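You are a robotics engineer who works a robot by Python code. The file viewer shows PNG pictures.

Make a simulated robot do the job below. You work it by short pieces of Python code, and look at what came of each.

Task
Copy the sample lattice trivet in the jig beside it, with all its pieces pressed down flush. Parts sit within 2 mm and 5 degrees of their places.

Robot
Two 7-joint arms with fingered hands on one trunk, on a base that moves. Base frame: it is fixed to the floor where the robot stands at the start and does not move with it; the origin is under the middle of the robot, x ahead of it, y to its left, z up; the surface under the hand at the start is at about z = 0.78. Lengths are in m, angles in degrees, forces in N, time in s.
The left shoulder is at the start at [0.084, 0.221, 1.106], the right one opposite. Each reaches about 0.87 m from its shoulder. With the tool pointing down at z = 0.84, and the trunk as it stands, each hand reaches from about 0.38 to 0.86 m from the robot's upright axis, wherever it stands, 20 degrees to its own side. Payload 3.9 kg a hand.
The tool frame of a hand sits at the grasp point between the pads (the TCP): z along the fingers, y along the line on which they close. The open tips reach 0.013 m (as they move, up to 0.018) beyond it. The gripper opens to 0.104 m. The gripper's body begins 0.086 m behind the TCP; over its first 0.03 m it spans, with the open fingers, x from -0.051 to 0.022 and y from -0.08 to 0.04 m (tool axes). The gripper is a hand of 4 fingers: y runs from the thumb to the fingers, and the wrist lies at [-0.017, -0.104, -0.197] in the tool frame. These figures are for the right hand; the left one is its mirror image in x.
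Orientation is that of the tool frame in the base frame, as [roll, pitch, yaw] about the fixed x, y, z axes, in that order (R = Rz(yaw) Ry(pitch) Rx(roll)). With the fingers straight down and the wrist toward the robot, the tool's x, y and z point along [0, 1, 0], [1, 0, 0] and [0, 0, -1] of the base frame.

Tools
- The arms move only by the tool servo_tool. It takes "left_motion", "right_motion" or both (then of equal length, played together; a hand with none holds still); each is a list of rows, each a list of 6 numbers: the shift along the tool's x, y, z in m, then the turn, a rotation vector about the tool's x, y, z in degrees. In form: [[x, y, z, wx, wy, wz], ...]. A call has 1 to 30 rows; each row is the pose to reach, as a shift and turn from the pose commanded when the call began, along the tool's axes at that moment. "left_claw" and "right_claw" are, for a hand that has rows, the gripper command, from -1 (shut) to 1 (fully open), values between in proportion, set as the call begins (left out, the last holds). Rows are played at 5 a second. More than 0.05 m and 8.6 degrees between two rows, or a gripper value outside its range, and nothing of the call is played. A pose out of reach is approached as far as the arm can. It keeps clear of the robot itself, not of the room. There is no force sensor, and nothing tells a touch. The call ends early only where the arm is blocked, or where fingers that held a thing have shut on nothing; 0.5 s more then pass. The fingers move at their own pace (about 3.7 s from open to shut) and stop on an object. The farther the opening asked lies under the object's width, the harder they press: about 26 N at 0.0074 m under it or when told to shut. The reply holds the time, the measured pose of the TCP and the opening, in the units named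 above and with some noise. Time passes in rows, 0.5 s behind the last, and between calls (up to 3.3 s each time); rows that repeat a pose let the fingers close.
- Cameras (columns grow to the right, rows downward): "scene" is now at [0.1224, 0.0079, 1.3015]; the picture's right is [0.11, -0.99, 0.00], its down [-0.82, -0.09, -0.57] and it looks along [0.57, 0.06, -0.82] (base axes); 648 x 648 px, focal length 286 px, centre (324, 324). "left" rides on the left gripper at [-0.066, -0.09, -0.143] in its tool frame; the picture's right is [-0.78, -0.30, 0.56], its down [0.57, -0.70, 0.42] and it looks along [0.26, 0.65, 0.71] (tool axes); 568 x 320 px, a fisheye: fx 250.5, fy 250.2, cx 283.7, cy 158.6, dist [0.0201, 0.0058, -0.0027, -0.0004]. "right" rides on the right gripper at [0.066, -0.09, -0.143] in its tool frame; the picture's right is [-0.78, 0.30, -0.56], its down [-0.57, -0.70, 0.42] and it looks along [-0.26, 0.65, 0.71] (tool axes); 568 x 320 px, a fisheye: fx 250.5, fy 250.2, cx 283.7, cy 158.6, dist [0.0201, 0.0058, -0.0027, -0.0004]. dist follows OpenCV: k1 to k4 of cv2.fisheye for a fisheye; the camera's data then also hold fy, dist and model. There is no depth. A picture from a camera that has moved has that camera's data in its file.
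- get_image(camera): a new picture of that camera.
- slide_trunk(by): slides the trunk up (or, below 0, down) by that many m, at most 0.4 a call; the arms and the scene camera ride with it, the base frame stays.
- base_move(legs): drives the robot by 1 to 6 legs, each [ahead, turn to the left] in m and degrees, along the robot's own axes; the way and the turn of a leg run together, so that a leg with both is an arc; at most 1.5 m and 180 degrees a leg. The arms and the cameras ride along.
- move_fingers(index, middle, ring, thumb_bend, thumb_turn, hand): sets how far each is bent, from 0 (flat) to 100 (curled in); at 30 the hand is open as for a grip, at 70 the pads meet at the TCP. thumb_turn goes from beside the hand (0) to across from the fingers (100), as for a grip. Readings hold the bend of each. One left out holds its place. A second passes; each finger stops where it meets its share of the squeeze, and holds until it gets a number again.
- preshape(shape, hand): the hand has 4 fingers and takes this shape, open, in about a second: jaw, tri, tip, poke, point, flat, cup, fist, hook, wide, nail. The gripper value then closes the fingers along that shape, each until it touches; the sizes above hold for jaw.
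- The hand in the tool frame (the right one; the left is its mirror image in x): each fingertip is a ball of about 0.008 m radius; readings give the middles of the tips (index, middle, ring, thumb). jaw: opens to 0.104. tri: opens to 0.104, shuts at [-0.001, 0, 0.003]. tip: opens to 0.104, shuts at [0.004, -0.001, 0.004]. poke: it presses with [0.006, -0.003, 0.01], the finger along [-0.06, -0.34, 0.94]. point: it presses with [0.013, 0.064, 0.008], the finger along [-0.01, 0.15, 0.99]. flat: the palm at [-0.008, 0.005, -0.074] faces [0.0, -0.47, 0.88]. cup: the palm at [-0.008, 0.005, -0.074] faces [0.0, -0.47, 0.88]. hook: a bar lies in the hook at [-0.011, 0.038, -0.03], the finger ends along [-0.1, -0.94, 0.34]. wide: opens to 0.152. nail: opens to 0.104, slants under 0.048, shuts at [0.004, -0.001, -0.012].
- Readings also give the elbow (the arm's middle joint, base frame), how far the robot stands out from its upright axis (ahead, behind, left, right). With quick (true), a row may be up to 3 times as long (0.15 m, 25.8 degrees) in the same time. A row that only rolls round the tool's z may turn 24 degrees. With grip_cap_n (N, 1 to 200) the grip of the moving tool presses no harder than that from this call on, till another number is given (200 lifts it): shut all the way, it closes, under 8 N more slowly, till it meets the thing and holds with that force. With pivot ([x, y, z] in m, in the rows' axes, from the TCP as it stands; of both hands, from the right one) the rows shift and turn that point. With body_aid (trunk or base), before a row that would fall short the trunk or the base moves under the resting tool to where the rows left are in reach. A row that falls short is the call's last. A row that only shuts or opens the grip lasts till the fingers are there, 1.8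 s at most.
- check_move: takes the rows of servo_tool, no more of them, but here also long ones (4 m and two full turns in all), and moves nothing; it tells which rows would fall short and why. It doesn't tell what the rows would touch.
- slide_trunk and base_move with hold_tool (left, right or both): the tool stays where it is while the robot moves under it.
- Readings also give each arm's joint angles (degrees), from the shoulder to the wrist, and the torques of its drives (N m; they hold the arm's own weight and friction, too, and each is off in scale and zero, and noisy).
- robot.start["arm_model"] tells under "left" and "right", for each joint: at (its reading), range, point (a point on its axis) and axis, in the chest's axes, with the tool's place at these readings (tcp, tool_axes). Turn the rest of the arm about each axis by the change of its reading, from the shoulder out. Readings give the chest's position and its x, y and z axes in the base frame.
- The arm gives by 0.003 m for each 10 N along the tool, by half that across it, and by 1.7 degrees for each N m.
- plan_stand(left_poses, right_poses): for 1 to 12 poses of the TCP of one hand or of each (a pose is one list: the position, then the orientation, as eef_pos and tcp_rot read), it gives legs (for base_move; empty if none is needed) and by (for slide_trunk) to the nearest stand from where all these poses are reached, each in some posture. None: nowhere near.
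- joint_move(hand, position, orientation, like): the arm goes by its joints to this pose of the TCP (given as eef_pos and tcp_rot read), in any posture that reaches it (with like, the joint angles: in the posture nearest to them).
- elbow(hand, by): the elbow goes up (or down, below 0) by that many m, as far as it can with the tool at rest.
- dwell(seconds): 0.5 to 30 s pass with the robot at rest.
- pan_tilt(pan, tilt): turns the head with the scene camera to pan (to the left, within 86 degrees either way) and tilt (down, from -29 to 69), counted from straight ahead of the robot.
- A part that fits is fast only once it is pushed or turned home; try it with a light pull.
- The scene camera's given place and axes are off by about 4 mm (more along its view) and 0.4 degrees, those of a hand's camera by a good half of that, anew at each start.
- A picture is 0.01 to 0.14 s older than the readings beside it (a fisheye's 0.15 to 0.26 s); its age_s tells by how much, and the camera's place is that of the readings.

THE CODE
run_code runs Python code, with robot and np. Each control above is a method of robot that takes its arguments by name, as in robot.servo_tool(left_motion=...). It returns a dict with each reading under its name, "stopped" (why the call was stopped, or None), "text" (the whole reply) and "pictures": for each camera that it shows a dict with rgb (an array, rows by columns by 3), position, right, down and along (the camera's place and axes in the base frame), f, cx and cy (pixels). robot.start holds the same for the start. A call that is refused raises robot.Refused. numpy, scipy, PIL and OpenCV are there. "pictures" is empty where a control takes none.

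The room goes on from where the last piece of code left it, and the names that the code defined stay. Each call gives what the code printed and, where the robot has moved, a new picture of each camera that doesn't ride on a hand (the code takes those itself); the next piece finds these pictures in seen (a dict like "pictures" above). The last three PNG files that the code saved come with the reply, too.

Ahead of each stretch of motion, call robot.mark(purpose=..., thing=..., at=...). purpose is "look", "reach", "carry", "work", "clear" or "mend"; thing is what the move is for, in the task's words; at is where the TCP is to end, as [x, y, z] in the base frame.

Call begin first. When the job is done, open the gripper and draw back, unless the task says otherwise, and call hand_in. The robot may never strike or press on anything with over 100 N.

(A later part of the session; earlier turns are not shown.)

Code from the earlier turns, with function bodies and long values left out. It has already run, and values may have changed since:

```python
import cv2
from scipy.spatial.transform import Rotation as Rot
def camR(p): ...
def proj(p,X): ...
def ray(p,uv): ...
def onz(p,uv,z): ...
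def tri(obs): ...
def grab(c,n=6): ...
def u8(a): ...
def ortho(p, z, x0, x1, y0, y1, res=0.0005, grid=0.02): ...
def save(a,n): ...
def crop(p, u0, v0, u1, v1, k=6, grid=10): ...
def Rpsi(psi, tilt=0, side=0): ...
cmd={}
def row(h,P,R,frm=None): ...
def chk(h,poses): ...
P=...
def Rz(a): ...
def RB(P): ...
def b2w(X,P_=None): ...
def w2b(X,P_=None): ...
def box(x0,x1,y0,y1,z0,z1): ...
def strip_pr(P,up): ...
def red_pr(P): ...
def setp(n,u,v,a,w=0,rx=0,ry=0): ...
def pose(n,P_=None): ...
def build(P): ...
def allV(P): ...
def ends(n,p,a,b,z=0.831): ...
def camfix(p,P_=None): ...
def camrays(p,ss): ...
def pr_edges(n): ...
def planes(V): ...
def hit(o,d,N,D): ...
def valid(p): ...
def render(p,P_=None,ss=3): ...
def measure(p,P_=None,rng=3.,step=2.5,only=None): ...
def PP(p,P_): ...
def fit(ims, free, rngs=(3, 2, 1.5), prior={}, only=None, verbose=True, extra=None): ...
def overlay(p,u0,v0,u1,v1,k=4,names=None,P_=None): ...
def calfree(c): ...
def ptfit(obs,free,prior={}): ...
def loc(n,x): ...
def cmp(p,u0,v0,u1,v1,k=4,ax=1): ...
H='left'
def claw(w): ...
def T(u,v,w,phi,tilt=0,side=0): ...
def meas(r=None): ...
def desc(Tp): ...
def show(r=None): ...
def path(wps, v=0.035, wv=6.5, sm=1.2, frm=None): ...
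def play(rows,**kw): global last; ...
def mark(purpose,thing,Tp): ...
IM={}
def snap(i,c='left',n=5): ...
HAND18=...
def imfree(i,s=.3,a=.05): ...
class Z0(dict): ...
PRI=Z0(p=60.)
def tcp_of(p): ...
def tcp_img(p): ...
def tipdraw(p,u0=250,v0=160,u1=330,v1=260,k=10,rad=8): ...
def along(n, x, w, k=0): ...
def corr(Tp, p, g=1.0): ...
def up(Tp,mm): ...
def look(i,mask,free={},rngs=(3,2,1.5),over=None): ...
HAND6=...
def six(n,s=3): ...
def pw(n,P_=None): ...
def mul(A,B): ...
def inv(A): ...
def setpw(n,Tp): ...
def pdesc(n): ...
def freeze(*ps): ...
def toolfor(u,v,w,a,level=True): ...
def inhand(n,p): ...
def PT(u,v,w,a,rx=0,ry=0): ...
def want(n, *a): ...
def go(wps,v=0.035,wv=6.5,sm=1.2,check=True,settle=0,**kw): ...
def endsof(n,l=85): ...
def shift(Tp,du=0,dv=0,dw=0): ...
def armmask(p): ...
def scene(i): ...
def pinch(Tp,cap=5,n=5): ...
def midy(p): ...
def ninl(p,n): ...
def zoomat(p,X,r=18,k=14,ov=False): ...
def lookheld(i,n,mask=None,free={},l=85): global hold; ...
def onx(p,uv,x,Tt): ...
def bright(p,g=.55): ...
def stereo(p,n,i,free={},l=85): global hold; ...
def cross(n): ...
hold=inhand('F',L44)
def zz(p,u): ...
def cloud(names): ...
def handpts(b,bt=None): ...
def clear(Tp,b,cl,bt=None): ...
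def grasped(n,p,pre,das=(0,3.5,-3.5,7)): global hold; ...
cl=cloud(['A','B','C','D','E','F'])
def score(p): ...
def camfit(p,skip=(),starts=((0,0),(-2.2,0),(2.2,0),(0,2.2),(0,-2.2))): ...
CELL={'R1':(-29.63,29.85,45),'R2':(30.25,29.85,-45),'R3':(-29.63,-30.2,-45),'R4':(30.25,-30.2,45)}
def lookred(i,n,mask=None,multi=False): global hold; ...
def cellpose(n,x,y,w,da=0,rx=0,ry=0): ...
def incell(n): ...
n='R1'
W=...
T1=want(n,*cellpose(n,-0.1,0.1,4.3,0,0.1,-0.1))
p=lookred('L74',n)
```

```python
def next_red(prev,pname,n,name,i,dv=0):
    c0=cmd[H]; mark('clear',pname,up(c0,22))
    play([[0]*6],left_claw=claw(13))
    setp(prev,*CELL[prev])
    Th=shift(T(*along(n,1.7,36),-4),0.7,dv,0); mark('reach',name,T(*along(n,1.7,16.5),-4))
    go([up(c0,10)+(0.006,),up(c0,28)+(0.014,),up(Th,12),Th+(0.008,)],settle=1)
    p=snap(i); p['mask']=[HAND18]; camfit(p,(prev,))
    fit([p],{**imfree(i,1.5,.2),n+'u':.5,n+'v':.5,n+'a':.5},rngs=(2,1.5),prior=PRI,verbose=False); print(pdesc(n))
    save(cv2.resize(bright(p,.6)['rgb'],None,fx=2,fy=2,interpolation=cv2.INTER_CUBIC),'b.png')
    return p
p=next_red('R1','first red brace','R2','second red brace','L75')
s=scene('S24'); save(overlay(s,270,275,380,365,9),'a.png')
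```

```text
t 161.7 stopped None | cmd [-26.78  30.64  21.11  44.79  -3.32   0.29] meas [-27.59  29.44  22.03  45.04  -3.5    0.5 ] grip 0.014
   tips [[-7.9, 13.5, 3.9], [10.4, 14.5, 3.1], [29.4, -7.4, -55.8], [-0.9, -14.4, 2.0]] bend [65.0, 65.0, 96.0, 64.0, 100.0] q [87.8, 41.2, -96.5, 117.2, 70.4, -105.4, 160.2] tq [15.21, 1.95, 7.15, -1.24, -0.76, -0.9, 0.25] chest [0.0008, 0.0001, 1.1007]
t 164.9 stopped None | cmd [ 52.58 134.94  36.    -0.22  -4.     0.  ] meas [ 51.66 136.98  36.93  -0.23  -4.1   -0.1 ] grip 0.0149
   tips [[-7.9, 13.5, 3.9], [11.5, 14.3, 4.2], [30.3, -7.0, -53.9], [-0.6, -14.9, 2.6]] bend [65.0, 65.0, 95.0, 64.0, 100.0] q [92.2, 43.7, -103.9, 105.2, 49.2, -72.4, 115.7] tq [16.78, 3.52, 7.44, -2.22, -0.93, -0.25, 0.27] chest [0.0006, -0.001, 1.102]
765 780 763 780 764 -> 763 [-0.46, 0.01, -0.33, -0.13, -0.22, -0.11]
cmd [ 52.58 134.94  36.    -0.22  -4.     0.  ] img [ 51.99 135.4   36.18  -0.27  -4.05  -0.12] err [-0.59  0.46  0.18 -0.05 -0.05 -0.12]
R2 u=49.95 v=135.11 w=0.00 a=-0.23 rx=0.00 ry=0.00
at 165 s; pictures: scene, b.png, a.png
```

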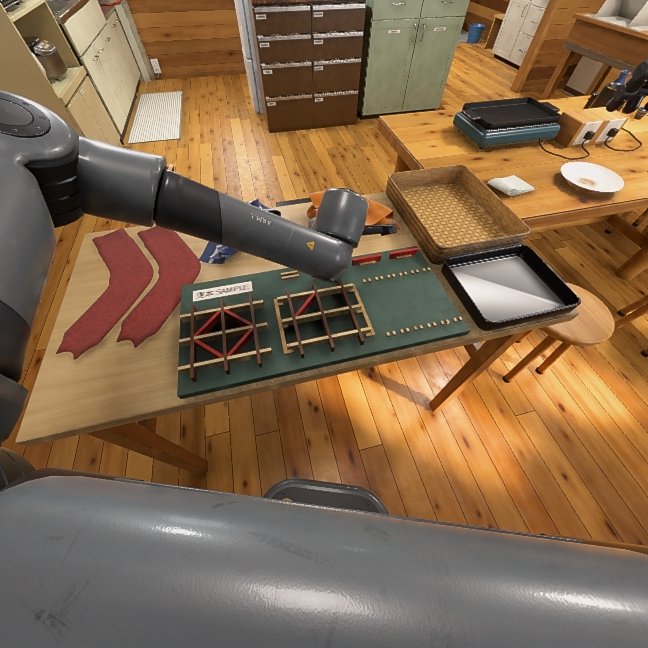

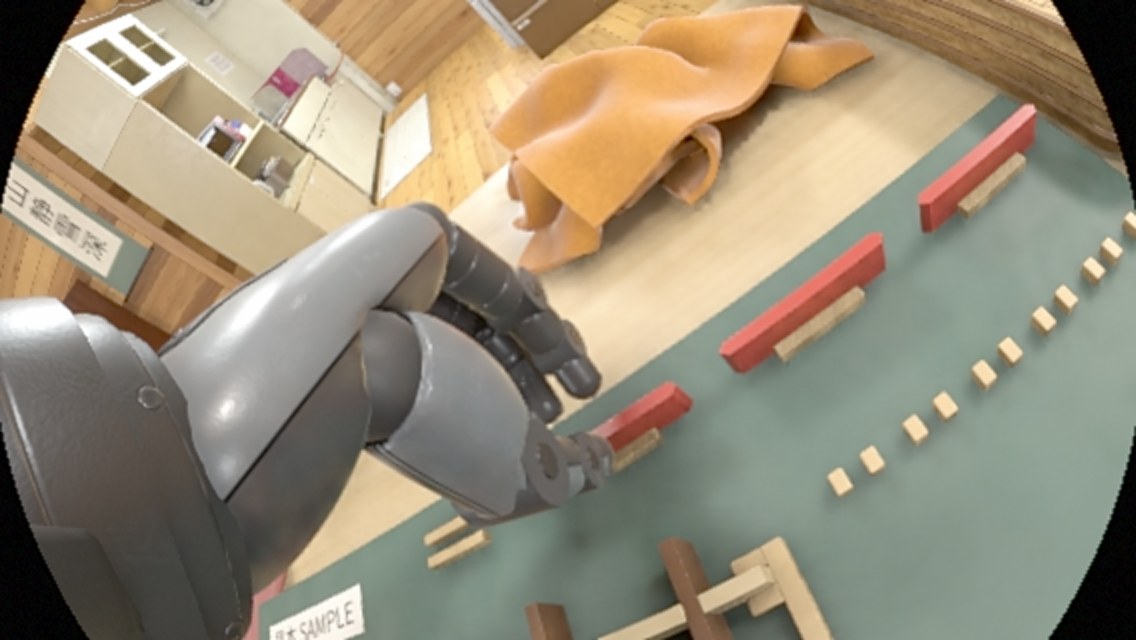

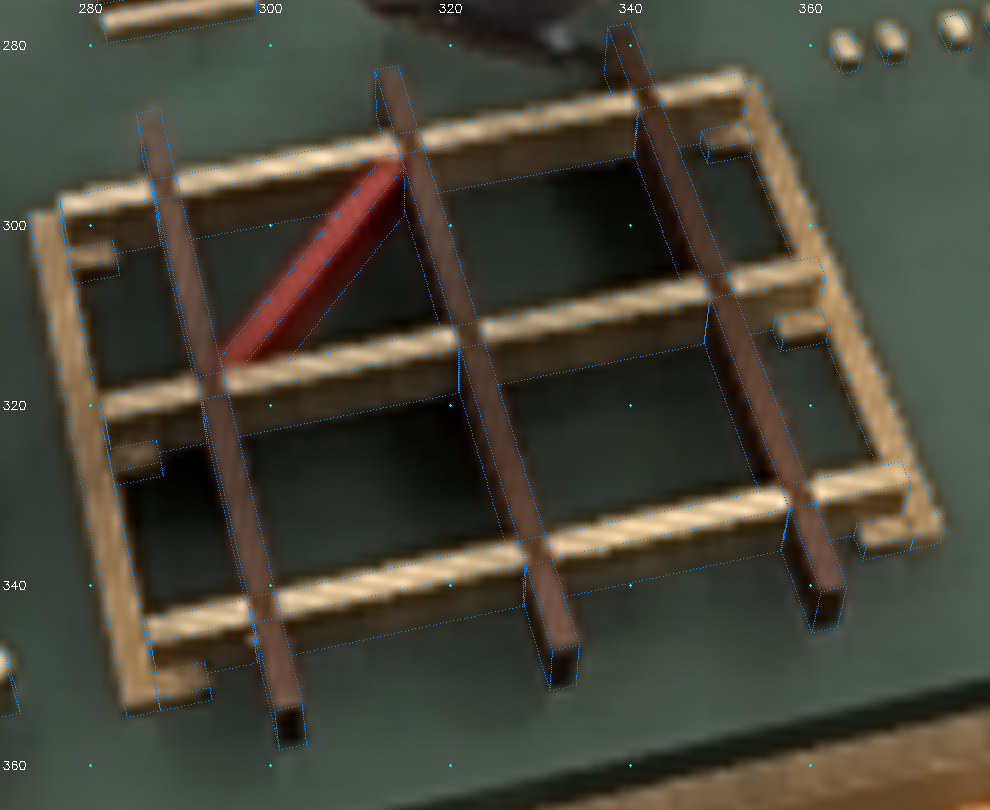

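```python
def pick_red(n,p,i,w=16.6):
    e=desc(tcp_img(p))-desc(cmd[H]); pre=(P[n+'u'],135.05,0); setp(n,*pre)
    Tg=T(pre[0]+1.6-e[0],135.2-e[1],w-e[2],-e[3],-4-e[4],-e[5])
    go([Tg+(0.006,)],settle=1)
    play([[0,0,0,0,0,0]],left_claw=-1,grip_cap_n=5)
    p=snap(i); p['mask']=[HAND6]; camfit(p,(n,))
    grasped(n,p,pre); endsof(n,37.85); save(overlay(p,230,130,390,270,6),'a.png')
    return p
p=pick_red('R2',p,'L76')
```

```text
t 166.4 stopped None | cmd [ 52.13 134.74  16.37   0.04  -3.95   0.11] meas [ 50.73 133.06  17.83   0.17  -4.    -0.1 ] grip 0.0149
   tips [[-7.9, 13.5, 3.9], [11.5, 14.3, 4.2], [30.3, -7.0, -53.9], [-0.6, -14.9, 2.6]] bend [65.0, 65.0, 95.0, 64.0, 100.0] q [90.3, 42.3, -104.6, 103.9, 47.4, -72.2, 117.2] tq [17.7, 3.51, 7.44, -1.49, -0.83, -0.41, 0.2] chest [0.0006, -0.0009, 1.102]
t 167.7 stopped None | cmd [ 52.13 134.74  16.37   0.04  -3.95   0.11] meas [ 50.51 133.35  18.23   0.27  -4.1   -0.1 ] grip 0.0046
   tips [[-6.9, 8.2, 4.1], [10.6, 9.2, 3.8], [29.9, -6.7, -58.1], [0.2, -10.4, 2.2]] bend [70.0, 70.0, 98.0, 67.0, 100.0] q [90.3, 42.3, -104.6, 104.0, 47.3, -72.2, 117.2] tq [16.3, 1.78, 7.48, -1.6, -0.72, -0.21, 0.17] chest [0.0006, -0.0008, 1.102]
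750 751 252 259 678 -> 750 [-1.25, -0.05, 1.13, 0.06, -0.1, -0.05]
cmd [ 52.13 134.74  16.37   0.04  -3.95   0.11] img [ 50.78 134.85  17.13   0.22  -4.04  -0.08] err [-1.35  0.11  0.76  0.18 -0.09 -0.19]
R2 u=49.80 v=133.69 w=0.00 a=0.31 rx=2.58 ry=0.00 | in hand [ 1.01 -2.36 17.01] [178.54  -0.09 179.91]
inliers (31, 0.16)
 ends [array([ 11.96, 133.48,   0.  ]), array([ 87.65, 133.9 ,   0.  ])]
at 168 s; pictures: scene, a.png
```

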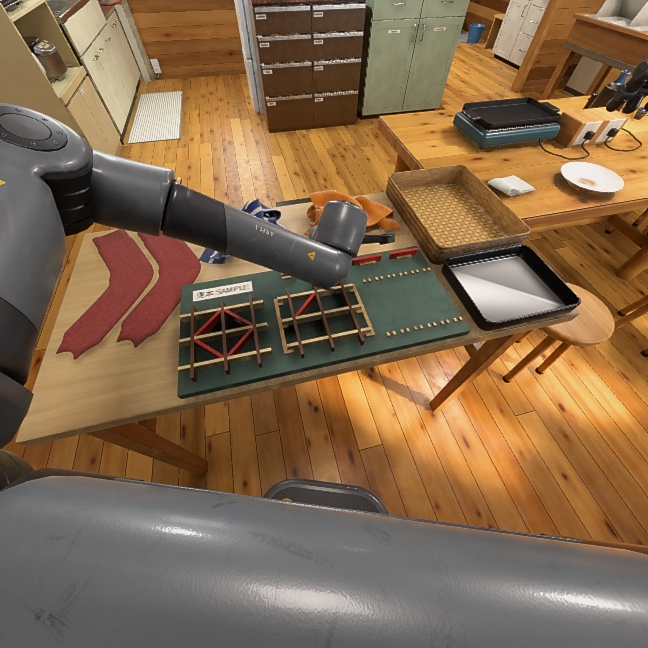

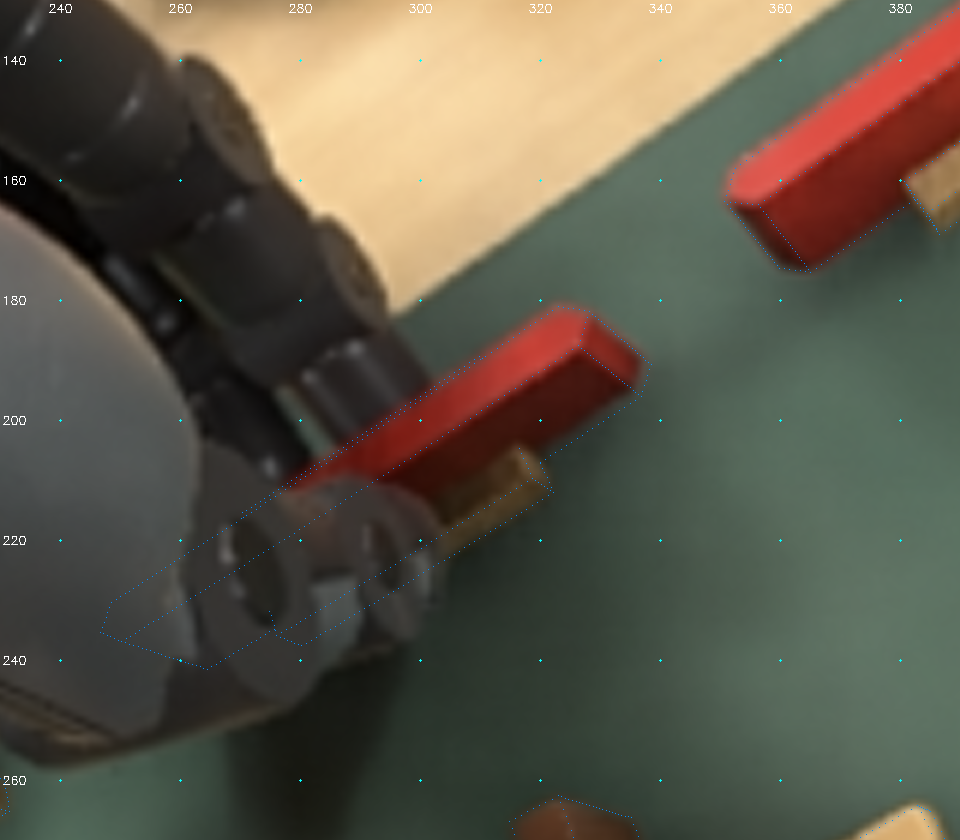

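```python
def redfit(p,n,sw=.5):
    global hold
    p.pop('over',None); Tt=tcp_img(p); P0=dict(P); best=None; h0=mul(inv(Tt),pw(n))
    for da,dy,dr in ((0,0,0),(3,0,0),(-3,0,0),(0,1.5,0),(0,-1.5,0),(0,1.3,6),(0,-1.3,-6)):
        P.update(P0); setpw(n,mul(Tt,(h0[0]+[0,dy/1000,0],h0[1]))); P[n+'a']+=da; P[n+'rx']+=dr
        fit([p],{n+'u':1.5,n+'v':1.5,n+'w':sw,n+'a':3,n+'rx':6,n+'ry':2*sw},rngs=(2,1.5,1.5,1.5),prior={n+k:P0[n+k] for k in ('u','v','w','a','rx','ry')},verbose=False)
        k=ninl(p,n); k=k[0]-k[1]
        if best is None or k>best[0]: best=(k,dict(P))
    P.update(best[1]); hold=inhand(n,p); endsof(n,37.85); print('inliers',ninl(p,n),'midy',round(midy(p)*1000,2)); freeze(p)
def lookred(i,n,mask=None):
    p=snap(i); p['mask']=[mask or HAND6]
    setpw(n,mul(tcp_of(p),hold)); camfit(p,(n,))
    setpw(n,mul(tcp_img(p),hold)); print('expected',pdesc(n)); redfit(p,n); return p
n='R2'; redfit(p,n,.2); a=overlay(p,250,160,350,240,6)
mark('carry','second red brace',T(*CELL[n][:2],21,45))
c0=cmd[H]; go([up(c0,4.5)+(0.002,)],sm=.7,settle=1)
p=lookred('L77',n); save(np.hstack([a,overlay(p,250,160,350,240,6)]),'a.png')
```

```text
R2 u=49.74 v=134.70 w=0.01 a=-0.17 rx=5.13 ry=-0.01 | in hand [ 1.07 -1.35 17.06] [-178.91   -0.05 -179.61]
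 ends [array([ 11.89, 134.81,   0.01]), array([ 87.59, 134.59,   0.02])]
inliers (36, 0.14) midy -0.85
t 168.9 stopped None | cmd [ 52.13 134.74  20.87   0.04  -3.95   0.11] meas [ 52.79 133.99  19.63   0.17  -4.     0.  ] grip 0.004
   tips [[-6.9, 8.2, 4.1], [11.7, 9.3, 2.5], [30.3, -5.9, -62.0], [0.1, -11.2, 3.1]] bend [70.0, 70.0, 100.0, 68.0, 100.0] q [90.6, 42.3, -104.3, 104.0, 47.8, -72.5, 116.8] tq [18.03, 3.55, 7.69, -1.96, -0.8, -0.44, 0.2] chest [0.0007, -0.0008, 1.102]
732 734 282 177 728 -> 733 [-0.21, -0.72, 1.57, 0.06, -0.14, 0.04]
cmd [ 52.13 134.74  20.87   0.04  -3.95   0.11] img [ 51.95 134.49  20.     0.19  -4.03  -0.1 ] err [-0.18 -0.25 -0.87  0.15 -0.08 -0.21]
expected R2 u=50.91 v=134.33 w=2.88 a=-0.20 rx=5.11 ry=-0.02
R2 u=50.85 v=134.87 w=2.92 a=-0.83 rx=7.19 ry=-0.03 | in hand [ 1.13 -0.81 17.07] [-176.84    0.   -178.99]
 ends [array([ 13.  , 135.42,   2.9 ]), array([ 88.7 , 134.32,   2.94])]
inliers (40, 0.13) midy -1.22
at 169 s; pictures: scene, a.png
```

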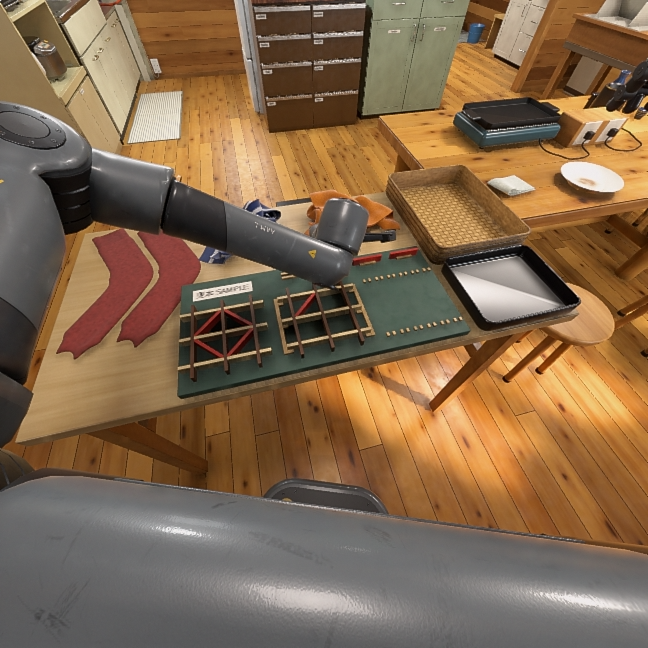

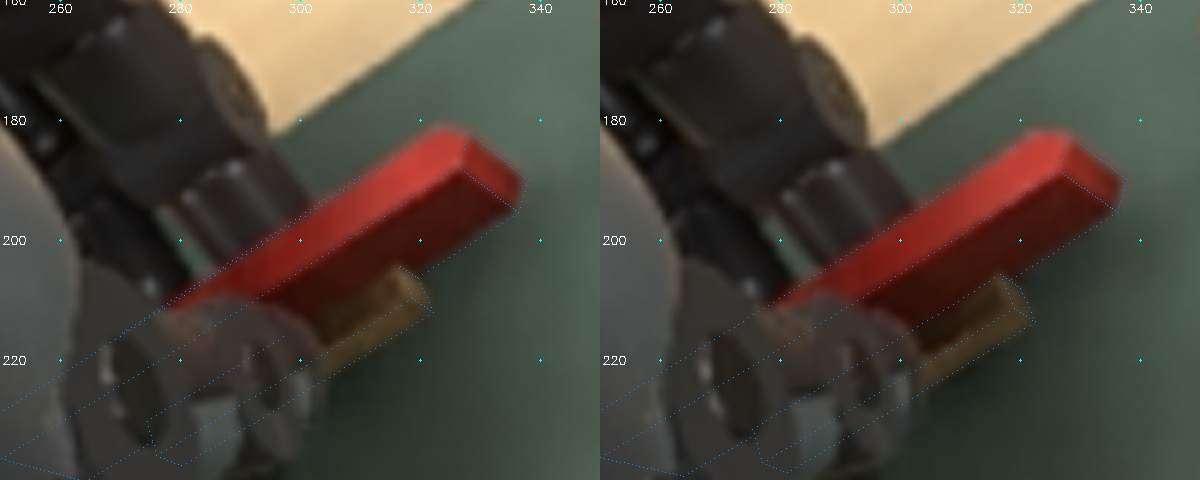

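```python
for i,q in IM.items():
    if i[0]=='L' and i[1:].isdigit() and int(i[1:])<16 and 'over' in q and 'rd' in q:
        Pk=dict(P); 
        try:
            P.update(q['over']); Tt=tcp_img(q)
            for m in 'ABC':
                h=mul(inv(Tt),pw(m))
                if abs(h[0][1])<.008 and h[0][2]<.024 and abs(h[0][0])<.06: print(i,m,(h[0]*1000).round(1),Rot.from_matrix(h[1]).as_euler('xyz',degrees=True).round(1),(np.array(q['rd']['left_fingertips'])*1000)[[0,1,3]].round(1).tolist(),q['rd'].get('time'))
        except Exception as e: print(i,e)
        P.update(Pk)
f=lambda q:cv2.resize(bright(q,.45)['rgb'][160:245,255:345],None,fx=7,fy=7,interpolation=cv2.INTER_CUBIC)
save(np.hstack([f(IM['L70']),f(IM['L77'])]),'a.png')
```

```text
L5 B [21.6 -0.1 18.2] [179.8  -0.4   0.2] [[-8.1, 16.8, 3.8], [11.5, 16.7, 4.2], [-1.1, -16.8, 2.7]] None
L6 B [22.1 -1.  17.2] [178.7  -0.4  -0.8] [[-7.4, 9.1, 3.9], [10.6, 7.5, 4.2], [-0.5, -9.8, 2.8]] None
L9 B [22.2  0.1 12.4] [-178.5    0.4    0.6] [[-7.2, 9.3, 4.8], [11.5, 9.5, 3.6], [-0.1, -9.1, 2.7]] None
L10 B [22.2 -0.2 12.3] [-178.1    0.1    0.1] [[-7.2, 9.3, 4.8], [11.5, 9.5, 3.6], [0.7, -8.7, 2.5]] None
L11 B [22.2 -0.5 12.1] [-178.2    0.3   -0.7] [[-7.2, 9.3, 4.8], [11.5, 9.5, 3.6], [0.4, -8.5, 3.2]] None
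L12 B [22.1 -0.3 12.4] [-178.    -0.5    0.1] [[-7.2, 9.3, 4.8], [11.5, 9.5, 3.6], [0.4, -9.1, 3.1]] None
L13 B [21.7 -0.7 12.5] [-178.1   -0.6   -0.2] [[-7.2, 9.3, 4.8], [10.7, 10.6, 5.1], [0.3, -8.3, 3.9]] None
L14 C [-34.3  -0.1  12.1] [-179.8    0.1 -180. ] [[-7.6, 17.6, 3.8], [10.4, 17.2, 3.6], [-0.2, -18.1, 3.0]] None
L15 C [-33.9  -1.2  12.6] [-179.4    0.1  179.6] [[-7.2, 8.4, 4.5], [11.0, 9.1, 3.9], [0.2, -9.7, 3.9]] None
at 169 s; pictures: a.png
```

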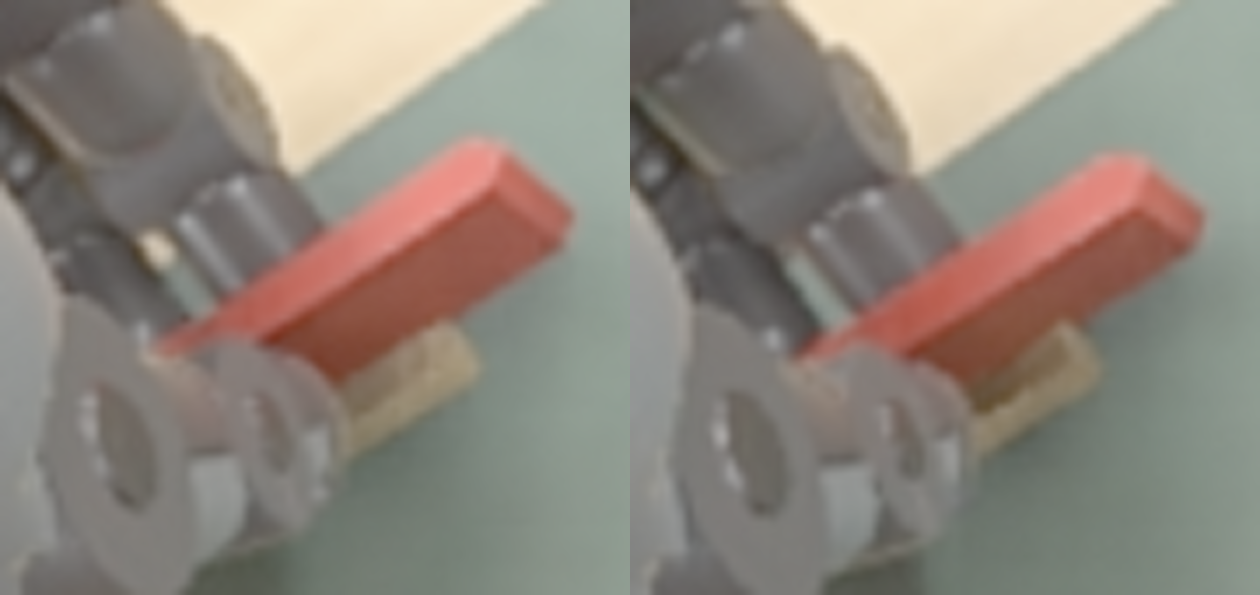

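```python
def carry_red(n,i,rx=0,dv=0):
    c0=cmd[H]; Th=want(n,*cellpose(n,1.5,0,22,0,rx,-3)); print(desc(Th))
    go([shift(c0,0,dv,7)+(0.004,),shift(c0,0,dv,32)+(0.014,),up(Th,11),up(Th,3)+(0.006,),Th+(0.002,)],settle=2)
    p=lookred(i,n); incell(n); save(overlay(p,250,150,380,260,7),'a.png'); return p
mark('carry','second red brace',T(*CELL[n][:2],21,-45))
p=carry_red('R2','L78',rx=2,dv=3)
```

```text
[ 32.63  29.61  39.93 -44.2    1.28  -2.78]
t 172.6 stopped None | cmd [ 32.63  29.61  39.93 -44.2    1.28  -2.78] meas [ 30.87  27.3   39.83 -43.9    1.5   -2.7 ] grip 0.0048
   tips [[-6.9, 8.2, 4.1], [10.9, 7.6, 3.6], [30.7, -5.1, -63.4], [0.2, -10.8, 2.0]] bend [70.0, 70.0, 100.0, 67.0, 100.0] q [91.6, 61.9, -106.3, 127.1, 42.4, -46.2, 85.7] tq [14.34, 2.34, 7.51, -1.19, -0.74, 0.17, 0.24] chest [0.0006, -0.0008, 1.102]
1423 1419 602 513 1414 -> 1418 [-1.81, -0.41, 0.59, 0.01, 0.04, -0.0]
cmd [ 32.63  29.61  39.93 -44.2    1.28  -2.78] img [ 31.33  28.11  39.66 -43.85   1.4   -2.73] err [-1.3  -1.5  -0.27  0.35  0.12  0.05]
expected R2 u=30.25 v=27.44 w=22.59 a=-44.79 rx=1.81 ry=-2.76
R2 u=29.96 v=27.07 w=22.56 a=-44.69 rx=-2.38 ry=-2.61 | in hand [ 1.08 -1.28 17.1 ] [ 178.98   -0.14 -179.09]
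 ends [array([ 3.08, 53.66, 20.84]), array([56.84,  0.48, 24.29])]
inliers (43, 0.1) midy -1.45
  hidden end bottom (along-37.85, across, w) [ 1.8  -2.37 20.84] at rim [ 1.8  -2.37]
  seen end bottom (along-37.85, across, w) [ 1.72 -1.96 24.29] at rim [ 1.72 -1.96]
at 173 s; pictures: scene, a.png
```

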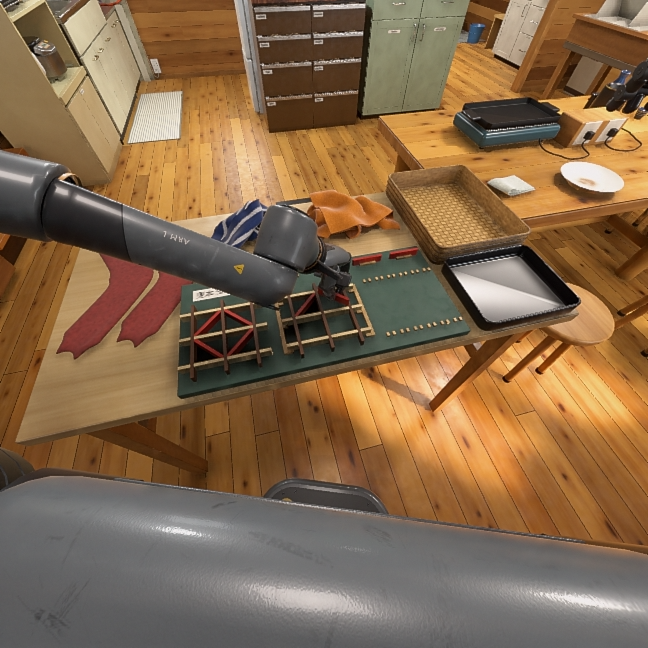

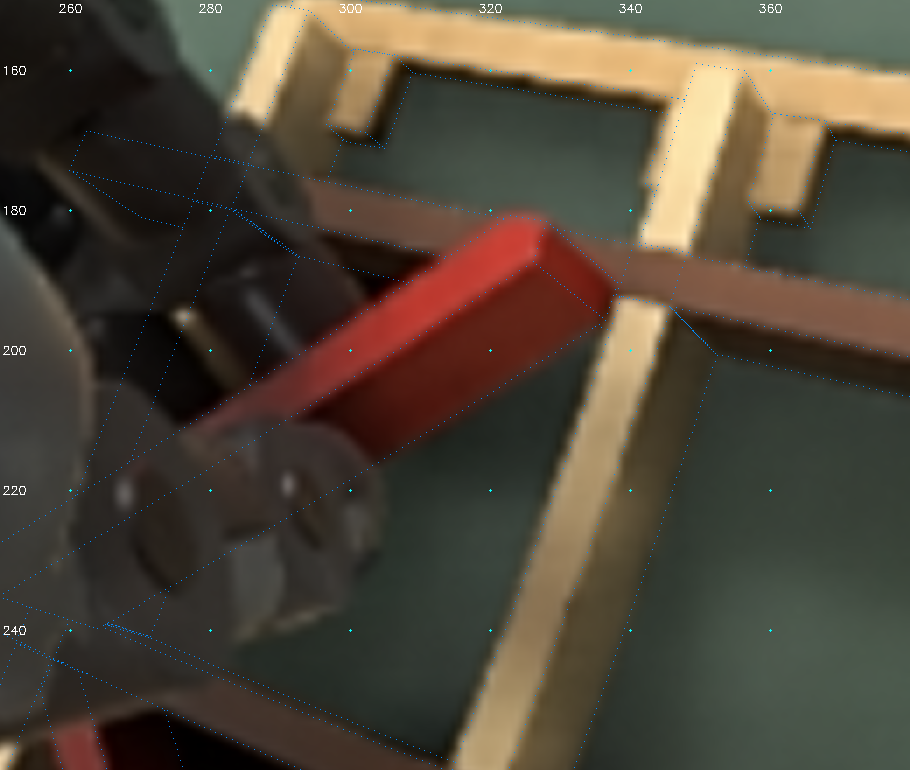

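```python
def dip(n,i,rx=0):
    W=[want(n,*cellpose(n,1.8,0,20.7,0,rx,-3))+(0.0015,),want(n,*cellpose(n,1.8,0,18,0,rx,-3))+(0.0015,),want(n,*cellpose(n,-0.3,0,16.9,0,rx,-3))+(0.001,)]
    go(W,sm=.5,wv=1.2,settle=2)
    p=lookred(i,n); incell(n); save(overlay(p,250,150,380,260,7),'a.png'); return p
p=dip('R2','L79',rx=0.4)
```

```text
t 174.7 stopped None | cmd [ 32.04  32.07  34.43 -44.37  -1.49  -3.19] meas [ 31.26  31.75  35.33 -44.46  -1.3   -3.3 ] grip 0.0047
   tips [[-6.9, 8.2, 4.1], [10.9, 7.6, 3.6], [30.7, -5.1, -63.4], [0.2, -10.8, 2.0]] bend [70.0, 70.0, 100.0, 67.0, 100.0] q [88.5, 63.0, -106.0, 127.0, 36.0, -44.6, 87.8] tq [14.57, 1.32, 7.45, -0.98, -0.74, 0.2, 0.25] chest [0.0006, -0.0008, 1.102]
1526 1528 507 393 1532 -> 1522 [-1.07, -0.19, 1.08, -0.01, 0.01, -0.03]
cmd [ 32.04  32.07  34.43 -44.37  -1.49  -3.19] img [ 30.89  32.    34.59 -44.35  -1.35  -3.4 ] err [-1.15 -0.07  0.16  0.02  0.14 -0.21]
expected R2 u=30.23 v=31.42 w=17.43 a=-45.33 rx=0.38 ry=-3.24
R2 u=30.01 v=31.54 w=17.43 a=-45.49 rx=1.06 ry=-3.14 | in hand [ 1.33 -1.34 17.09] [ 179.65   -0.24 -178.93]
 ends [array([ 3.52, 58.5 , 15.35]), array([56.5 ,  4.59, 19.5 ])]
inliers (47, 0.09) midy -1.45
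  hidden end bottom (along-37.85, across, w) [-1.31  1.35 15.35] at rim [-1.45  1.31]
  seen end bottom (along-37.85, across, w) [-1.43  0.7  19.5 ] at rim [-1.43  0.7 ]
at 175 s; pictures: scene, a.png
```

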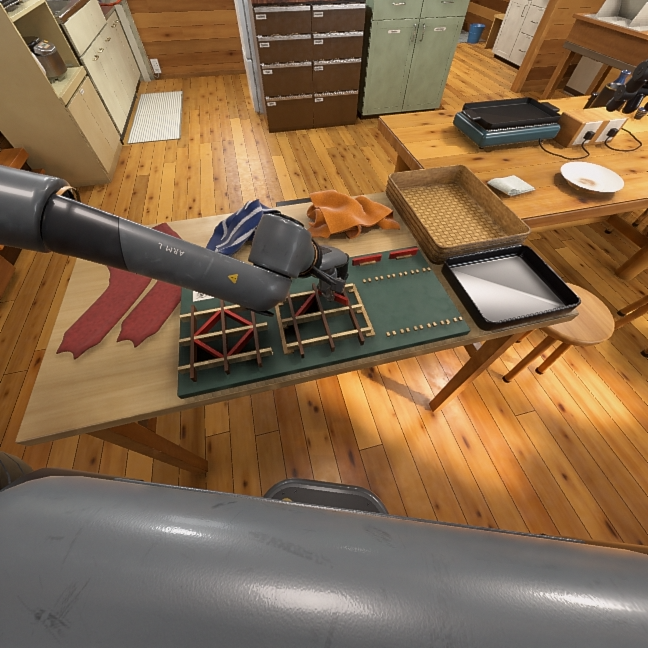

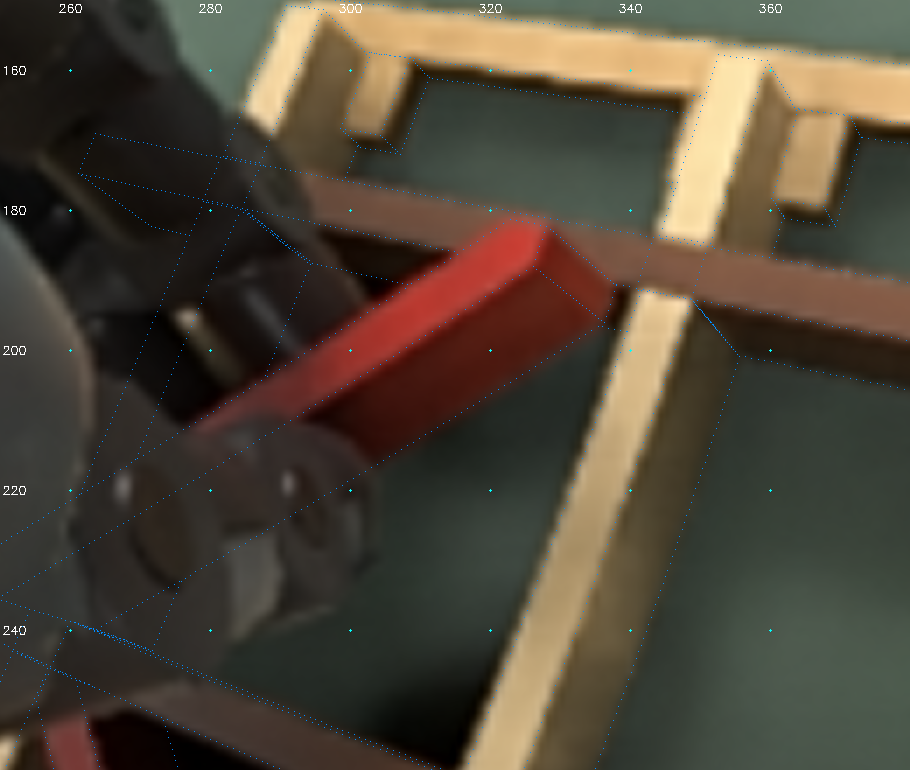

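```python
def rock(n,i,x=-0.4,y=0.1):
    W=[want(n,*cellpose(n,x,y,16.1,0,0.3,-3.0))+(0.0008,),want(n,*cellpose(n,x,y,13.3,0,0.2,-1.3))+(0.001,)]
    go(W,sm=.5,wv=.7,settle=2)
    p=lookred(i,n); incell(n); save(overlay(p,250,150,380,260,7),'a.png'); return p
p=rock('R2','L80',-0.5,0.1)
```

```text
t 176.6 stopped None | cmd [ 32.55  30.61  30.23 -43.95  -0.67  -1.34] meas [ 31.68  30.31  32.43 -43.92  -0.4   -1.4 ] grip 0.0047
   tips [[-6.9, 8.2, 4.1], [10.8, 8.6, 4.0], [30.7, -5.1, -63.4], [0.2, -10.8, 2.0]] bend [70.0, 70.0, 100.0, 67.0, 100.0] q [90.5, 61.3, -107.6, 126.9, 36.6, -46.7, 88.7] tq [14.32, 2.63, 7.52, -0.99, -0.7, 0.16, 0.24] chest [-0.0009, 0.0001, 1.1009]
1473 1475 1473 659 1471 -> 1473 [-0.23, -0.38, 0.96, -0.05, -0.1, 0.07]
cmd [ 32.55  30.61  30.23 -43.95  -0.67  -1.34] img [ 31.4   30.13  31.3  -43.89  -0.61  -1.44] err [-1.15 -0.48  1.07  0.06  0.06 -0.1 ]
expected R2 u=29.95 v=29.92 w=14.17 a=-44.97 rx=0.28 ry=-1.19
R2 u=29.93 v=29.91 w=14.17 a=-44.81 rx=0.39 ry=-1.11 | in hand [ 1.33 -1.36 17.09] [ 179.76   -0.31 -179.1 ]
 ends [array([ 3.08, 56.58, 13.43]), array([56.78,  3.24, 14.9 ])]
inliers (38, 0.09) midy -1.2
  hidden end bottom (along-37.85, across, w) [-0.26 -0.31 13.43] at rim [-0.34 -0.34]
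  seen end bottom (along-37.85, across, w) [-0.27 -0.06 14.9 ] at rim [-0.33 -0.08]
at 177 s; pictures: scene, a.png
```

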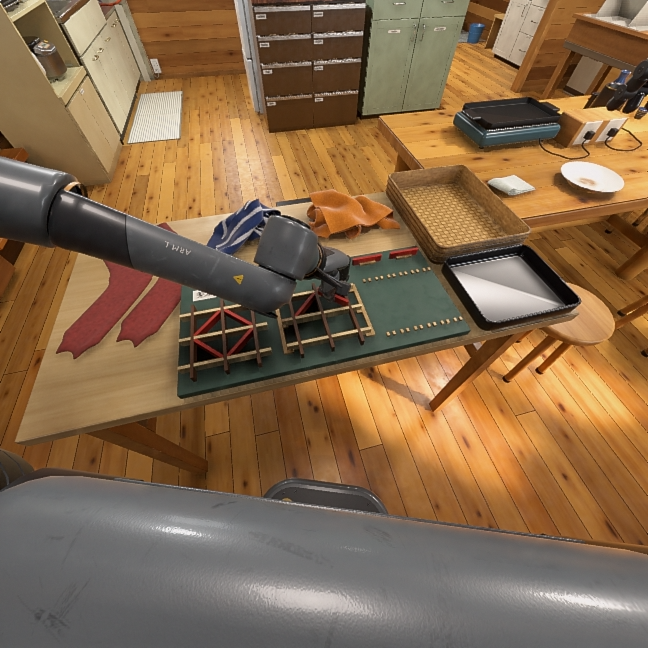

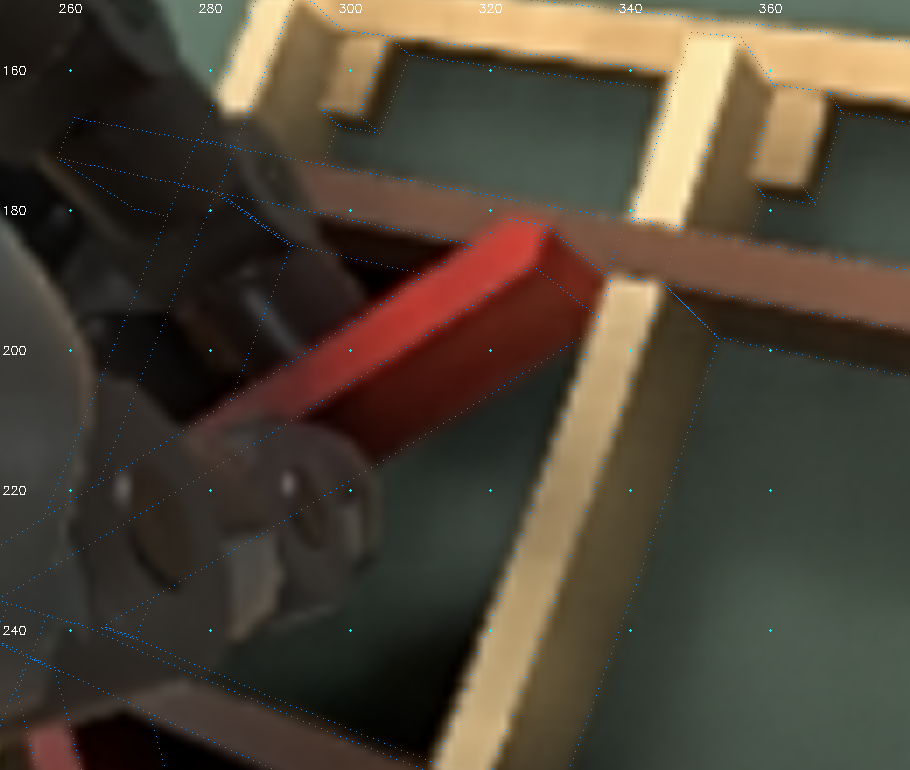

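```python
def push_red(n,name,i,w,rx=0.5):
    T1=want(n,*cellpose(n,-0.2,0,w,0,rx,-0.1)); mark('work',name,T1)
    go([T1+(0.0025,)],sm=.7,wv=1,settle=1)
    p=lookred(i,n); incell(n); print(clear(tcp_img(p),9,cl),'|',clear(tcp_img(p),14.5,cl))
    assert P[n+'w']<9 and abs(P[n+'ry'])<3
    return p
p=push_red('R2','second red brace','L81',5.8,0.8)
p=next_red('R2','second red brace','R3','third red brace','L82')
s=scene('S25'); save(overlay(s,270,275,380,365,9),'a.png')
```

```text
t 177.9 stopped None | cmd [ 32.85  30.4   21.85 -44.15  -1.1   -0.33] meas [ 32.6   29.64  21.93 -43.92  -1.2   -0.5 ] grip 0.0047
   tips [[-6.9, 8.2, 4.1], [11.1, 9.1, 3.5], [30.7, -5.1, -63.4], [0.2, -10.8, 2.0]] bend [70.0, 70.0, 100.0, 67.0, 100.0] q [89.1, 60.1, -107.8, 126.1, 33.8, -47.7, 89.8] tq [14.01, 1.64, 7.38, -1.02, -0.71, 0.18, 0.27] chest [-0.0009, 0.0002, 1.1009]
1479 1479 747 1330 1475 -> 1479 [-1.04, 0.3, -0.19, -0.09, -0.13, 0.07]
cmd [ 32.85  30.4   21.85 -44.15  -1.1   -0.33] img [ 32.54  30.2   22.07 -43.98  -1.16  -0.53] err [-0.31 -0.2   0.22  0.17 -0.06 -0.2 ]
expected R2 u=30.99 v=30.29 w=4.94 a=-44.89 rx=0.93 ry=-0.20
R2 u=30.92 v=30.58 w=4.96 a=-45.06 rx=1.57 ry=-0.22 | in hand [ 1.59 -1.19 17.08] [-179.6    -0.29 -178.92]
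 ends [array([ 4.19, 57.37,  4.81]), array([57.66,  3.79,  5.1 ])]
inliers (26, 0.08) midy -1.07
  hidden end bottom (along-37.85, across, w) [-0.04  1.03  4.81] at rim [-0.09  0.68]
  seen end bottom (along-37.85, across, w) [-0.04  0.95  5.1 ] at rim [-0.09  0.61]
 idx 3.7(E) mat 10.1; mid 1.7(C) mat 9.9; th 10.6(B) mat 10.8; |  idx 0.9(E) mat 10.2; mid -0.9(C) mat 10.0; th 8.4(B) mat 10.7;
t 179.2 stopped None | cmd [ 32.85  30.4   21.85 -44.15  -1.1   -0.33] meas [ 32.7   29.61  21.93 -43.92  -1.2   -0.5 ] grip 0.0138
   tips [[-7.5, 14.0, 3.7], [10.5, 14.2, 4.0], [30.1, -7.4, -55.3], [0.1, -14.8, 1.8]] bend [65.0, 65.0, 96.0, 64.0, 100.0] q [89.1, 60.1, -107.8, 126.1, 33.8, -47.7, 89.8] tq [14.52, 1.94, 7.4, -0.88, -0.73, 0.04, 0.24] chest [-0.0009, 0.0002, 1.1009]
t 182.4 stopped None | cmd [147.36 134.93  36.    -0.05  -4.     0.  ] meas [146.25 137.21  36.23  -0.24  -3.9    0.1 ] grip 0.0141
   tips [[-7.5, 14.0, 3.7], [10.5, 14.2, 4.0], [29.7, -6.1, -55.0], [0.1, -14.8, 1.8]] bend [65.0, 65.0, 95.0, 64.0, 100.0] q [92.9, 25.7, -100.3, 85.0, 55.5, -73.6, 111.1] tq [18.59, 4.59, 7.55, -2.58, -0.99, -0.2, 0.28] chest [-0.0004, 0.0001, 1.1004]
160 563 104 94 376 -> 563 [-2.52, -0.16, 0.94, -0.16, 0.06, 0.09]
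cmd [147.36 134.93  36.    -0.05  -4.     0.  ] img [144.98 136.28  36.45  -0.18  -4.09   0.11] err [-2.38  1.35  0.45 -0.13 -0.09  0.11]
R3 u=144.61 v=135.13 w=0.00 a=-0.10 rx=0.00 ry=0.00
at 182 s; pictures: scene, b.png, a.png
```

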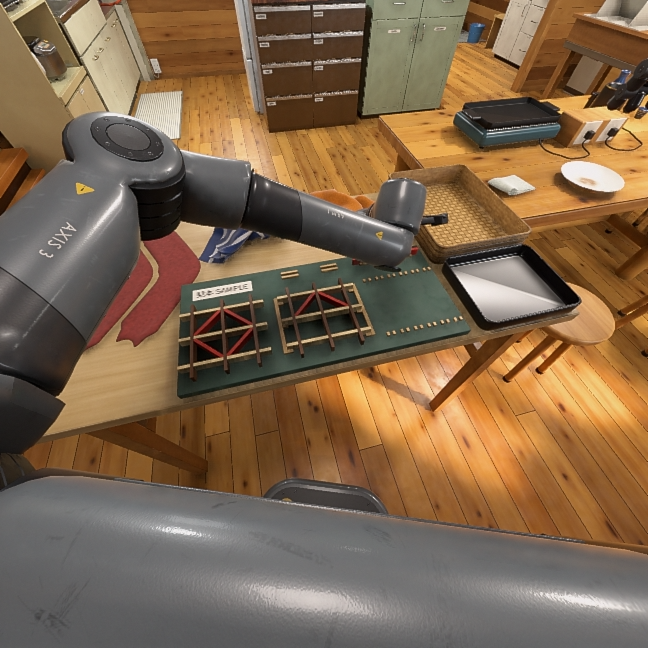

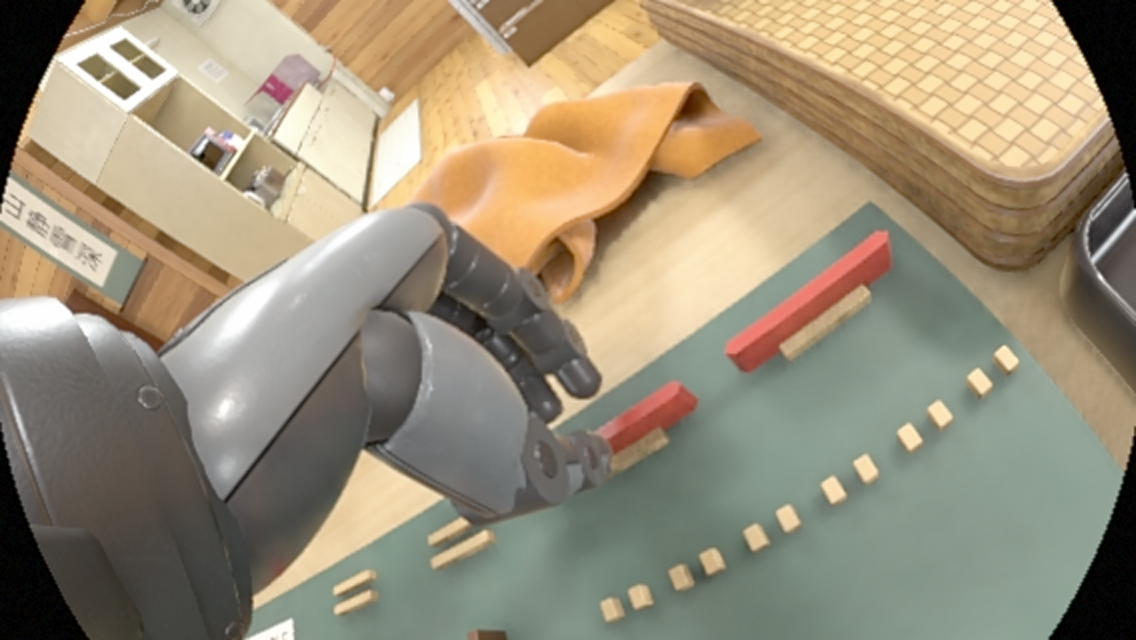

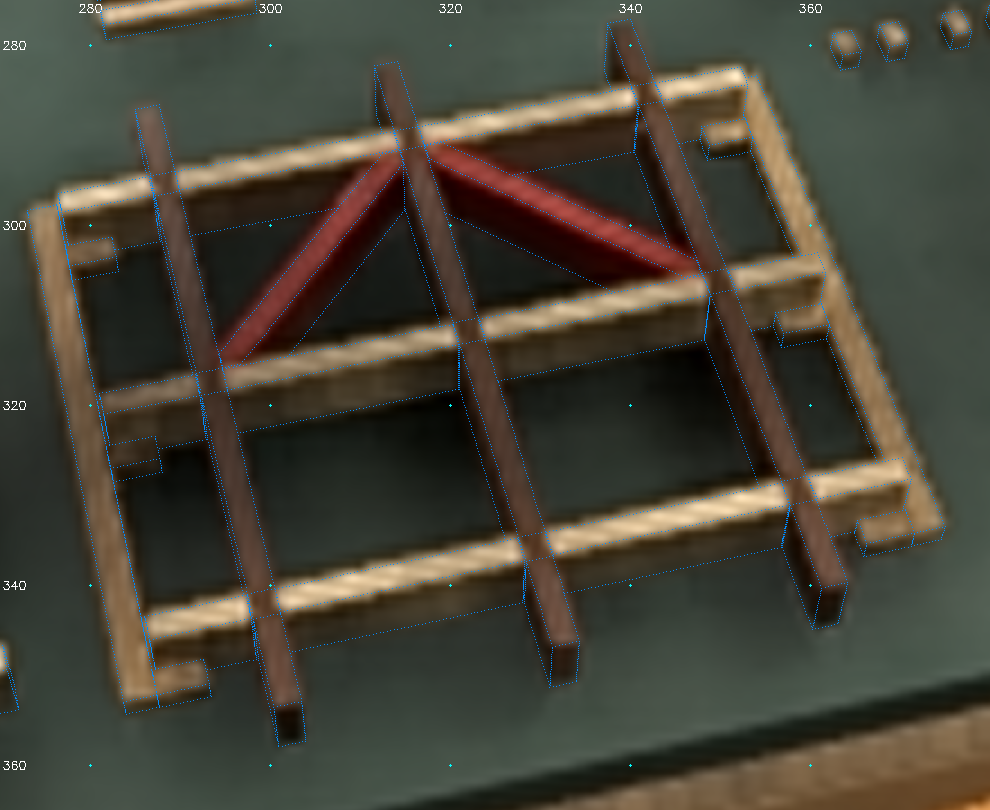

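```python
def pick_red(n,p,i,w=16.5,v=136.0):
    e=desc(tcp_img(p))-desc(cmd[H]); pre=(P[n+'u'],135.05,0); setp(n,*pre)
    Tg=T(pre[0]+1.7-e[0],v-e[1],w-e[2],-e[3],-4.3-e[4],-e[5])
    go([Tg+(0.006,)],settle=1)
    play([[0,0,0,0,0,0]],left_claw=-1,grip_cap_n=5)
    p=snap(i); p['mask']=[HAND6]; camfit(p,(n,))
    redfit(p,n,.2); save(overlay(p,230,130,390,270,6),'a.png')
    return p
p=pick_red('R3',p,'L83')
```

```text
t 184.0 stopped None | cmd [148.69 134.66  16.02   0.15  -4.2   -0.11] meas [148.31 134.73  15.73   0.26  -3.8    0.1 ] grip 0.0141
   tips [[-7.5, 14.0, 3.7], [10.5, 14.2, 4.0], [29.7, -6.1, -55.0], [0.1, -14.8, 1.8]] bend [65.0, 65.0, 95.0, 64.0, 100.0] q [91.0, 23.9, -101.2, 83.2, 53.9, -73.0, 112.4] tq [17.98, 3.27, 6.82, -2.81, -0.94, -0.21, 0.14] chest [-0.0004, 0.0002, 1.1004]
t 185.3 stopped None | cmd [148.69 134.66  16.02   0.15  -4.2   -0.11] meas [147.61 134.57  16.93   0.26  -3.8    0.1 ] grip 0.004
   tips [[-6.6, 8.0, 4.4], [11.2, 8.5, 2.5], [30.7, -6.9, -57.8], [-0.6, -9.4, 3.1]] bend [69.0, 70.0, 98.0, 67.0, 100.0] q [91.0, 23.9, -101.1, 83.2, 53.9, -73.0, 112.4] tq [17.92, 1.46, 6.77, -1.76, -0.45, -0.09, 0.13] chest [-0.0004, 0.0004, 1.1004]
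534 540 143 158 535 -> 529 [-0.88, 0.16, 1.28, -0.23, 0.07, 0.04]
cmd [148.69 134.66  16.02   0.15  -4.2   -0.11] img [146.81 134.68  16.24   0.24  -4.07   0.06] err [-1.88  0.02  0.22  0.09  0.13  0.17]
R3 u=144.45 v=135.43 w=0.01 a=-0.67 rx=4.86 ry=-0.01 | in hand [ 2.34 -0.4  16.25] [-179.22    0.14 -179.09]
 ends [array([106.6 , 135.87,  -0.  ]), array([182.3 , 134.98,   0.01])]
inliers (40, 0.12) midy -0.57
at 185 s; pictures: scene, a.png
```

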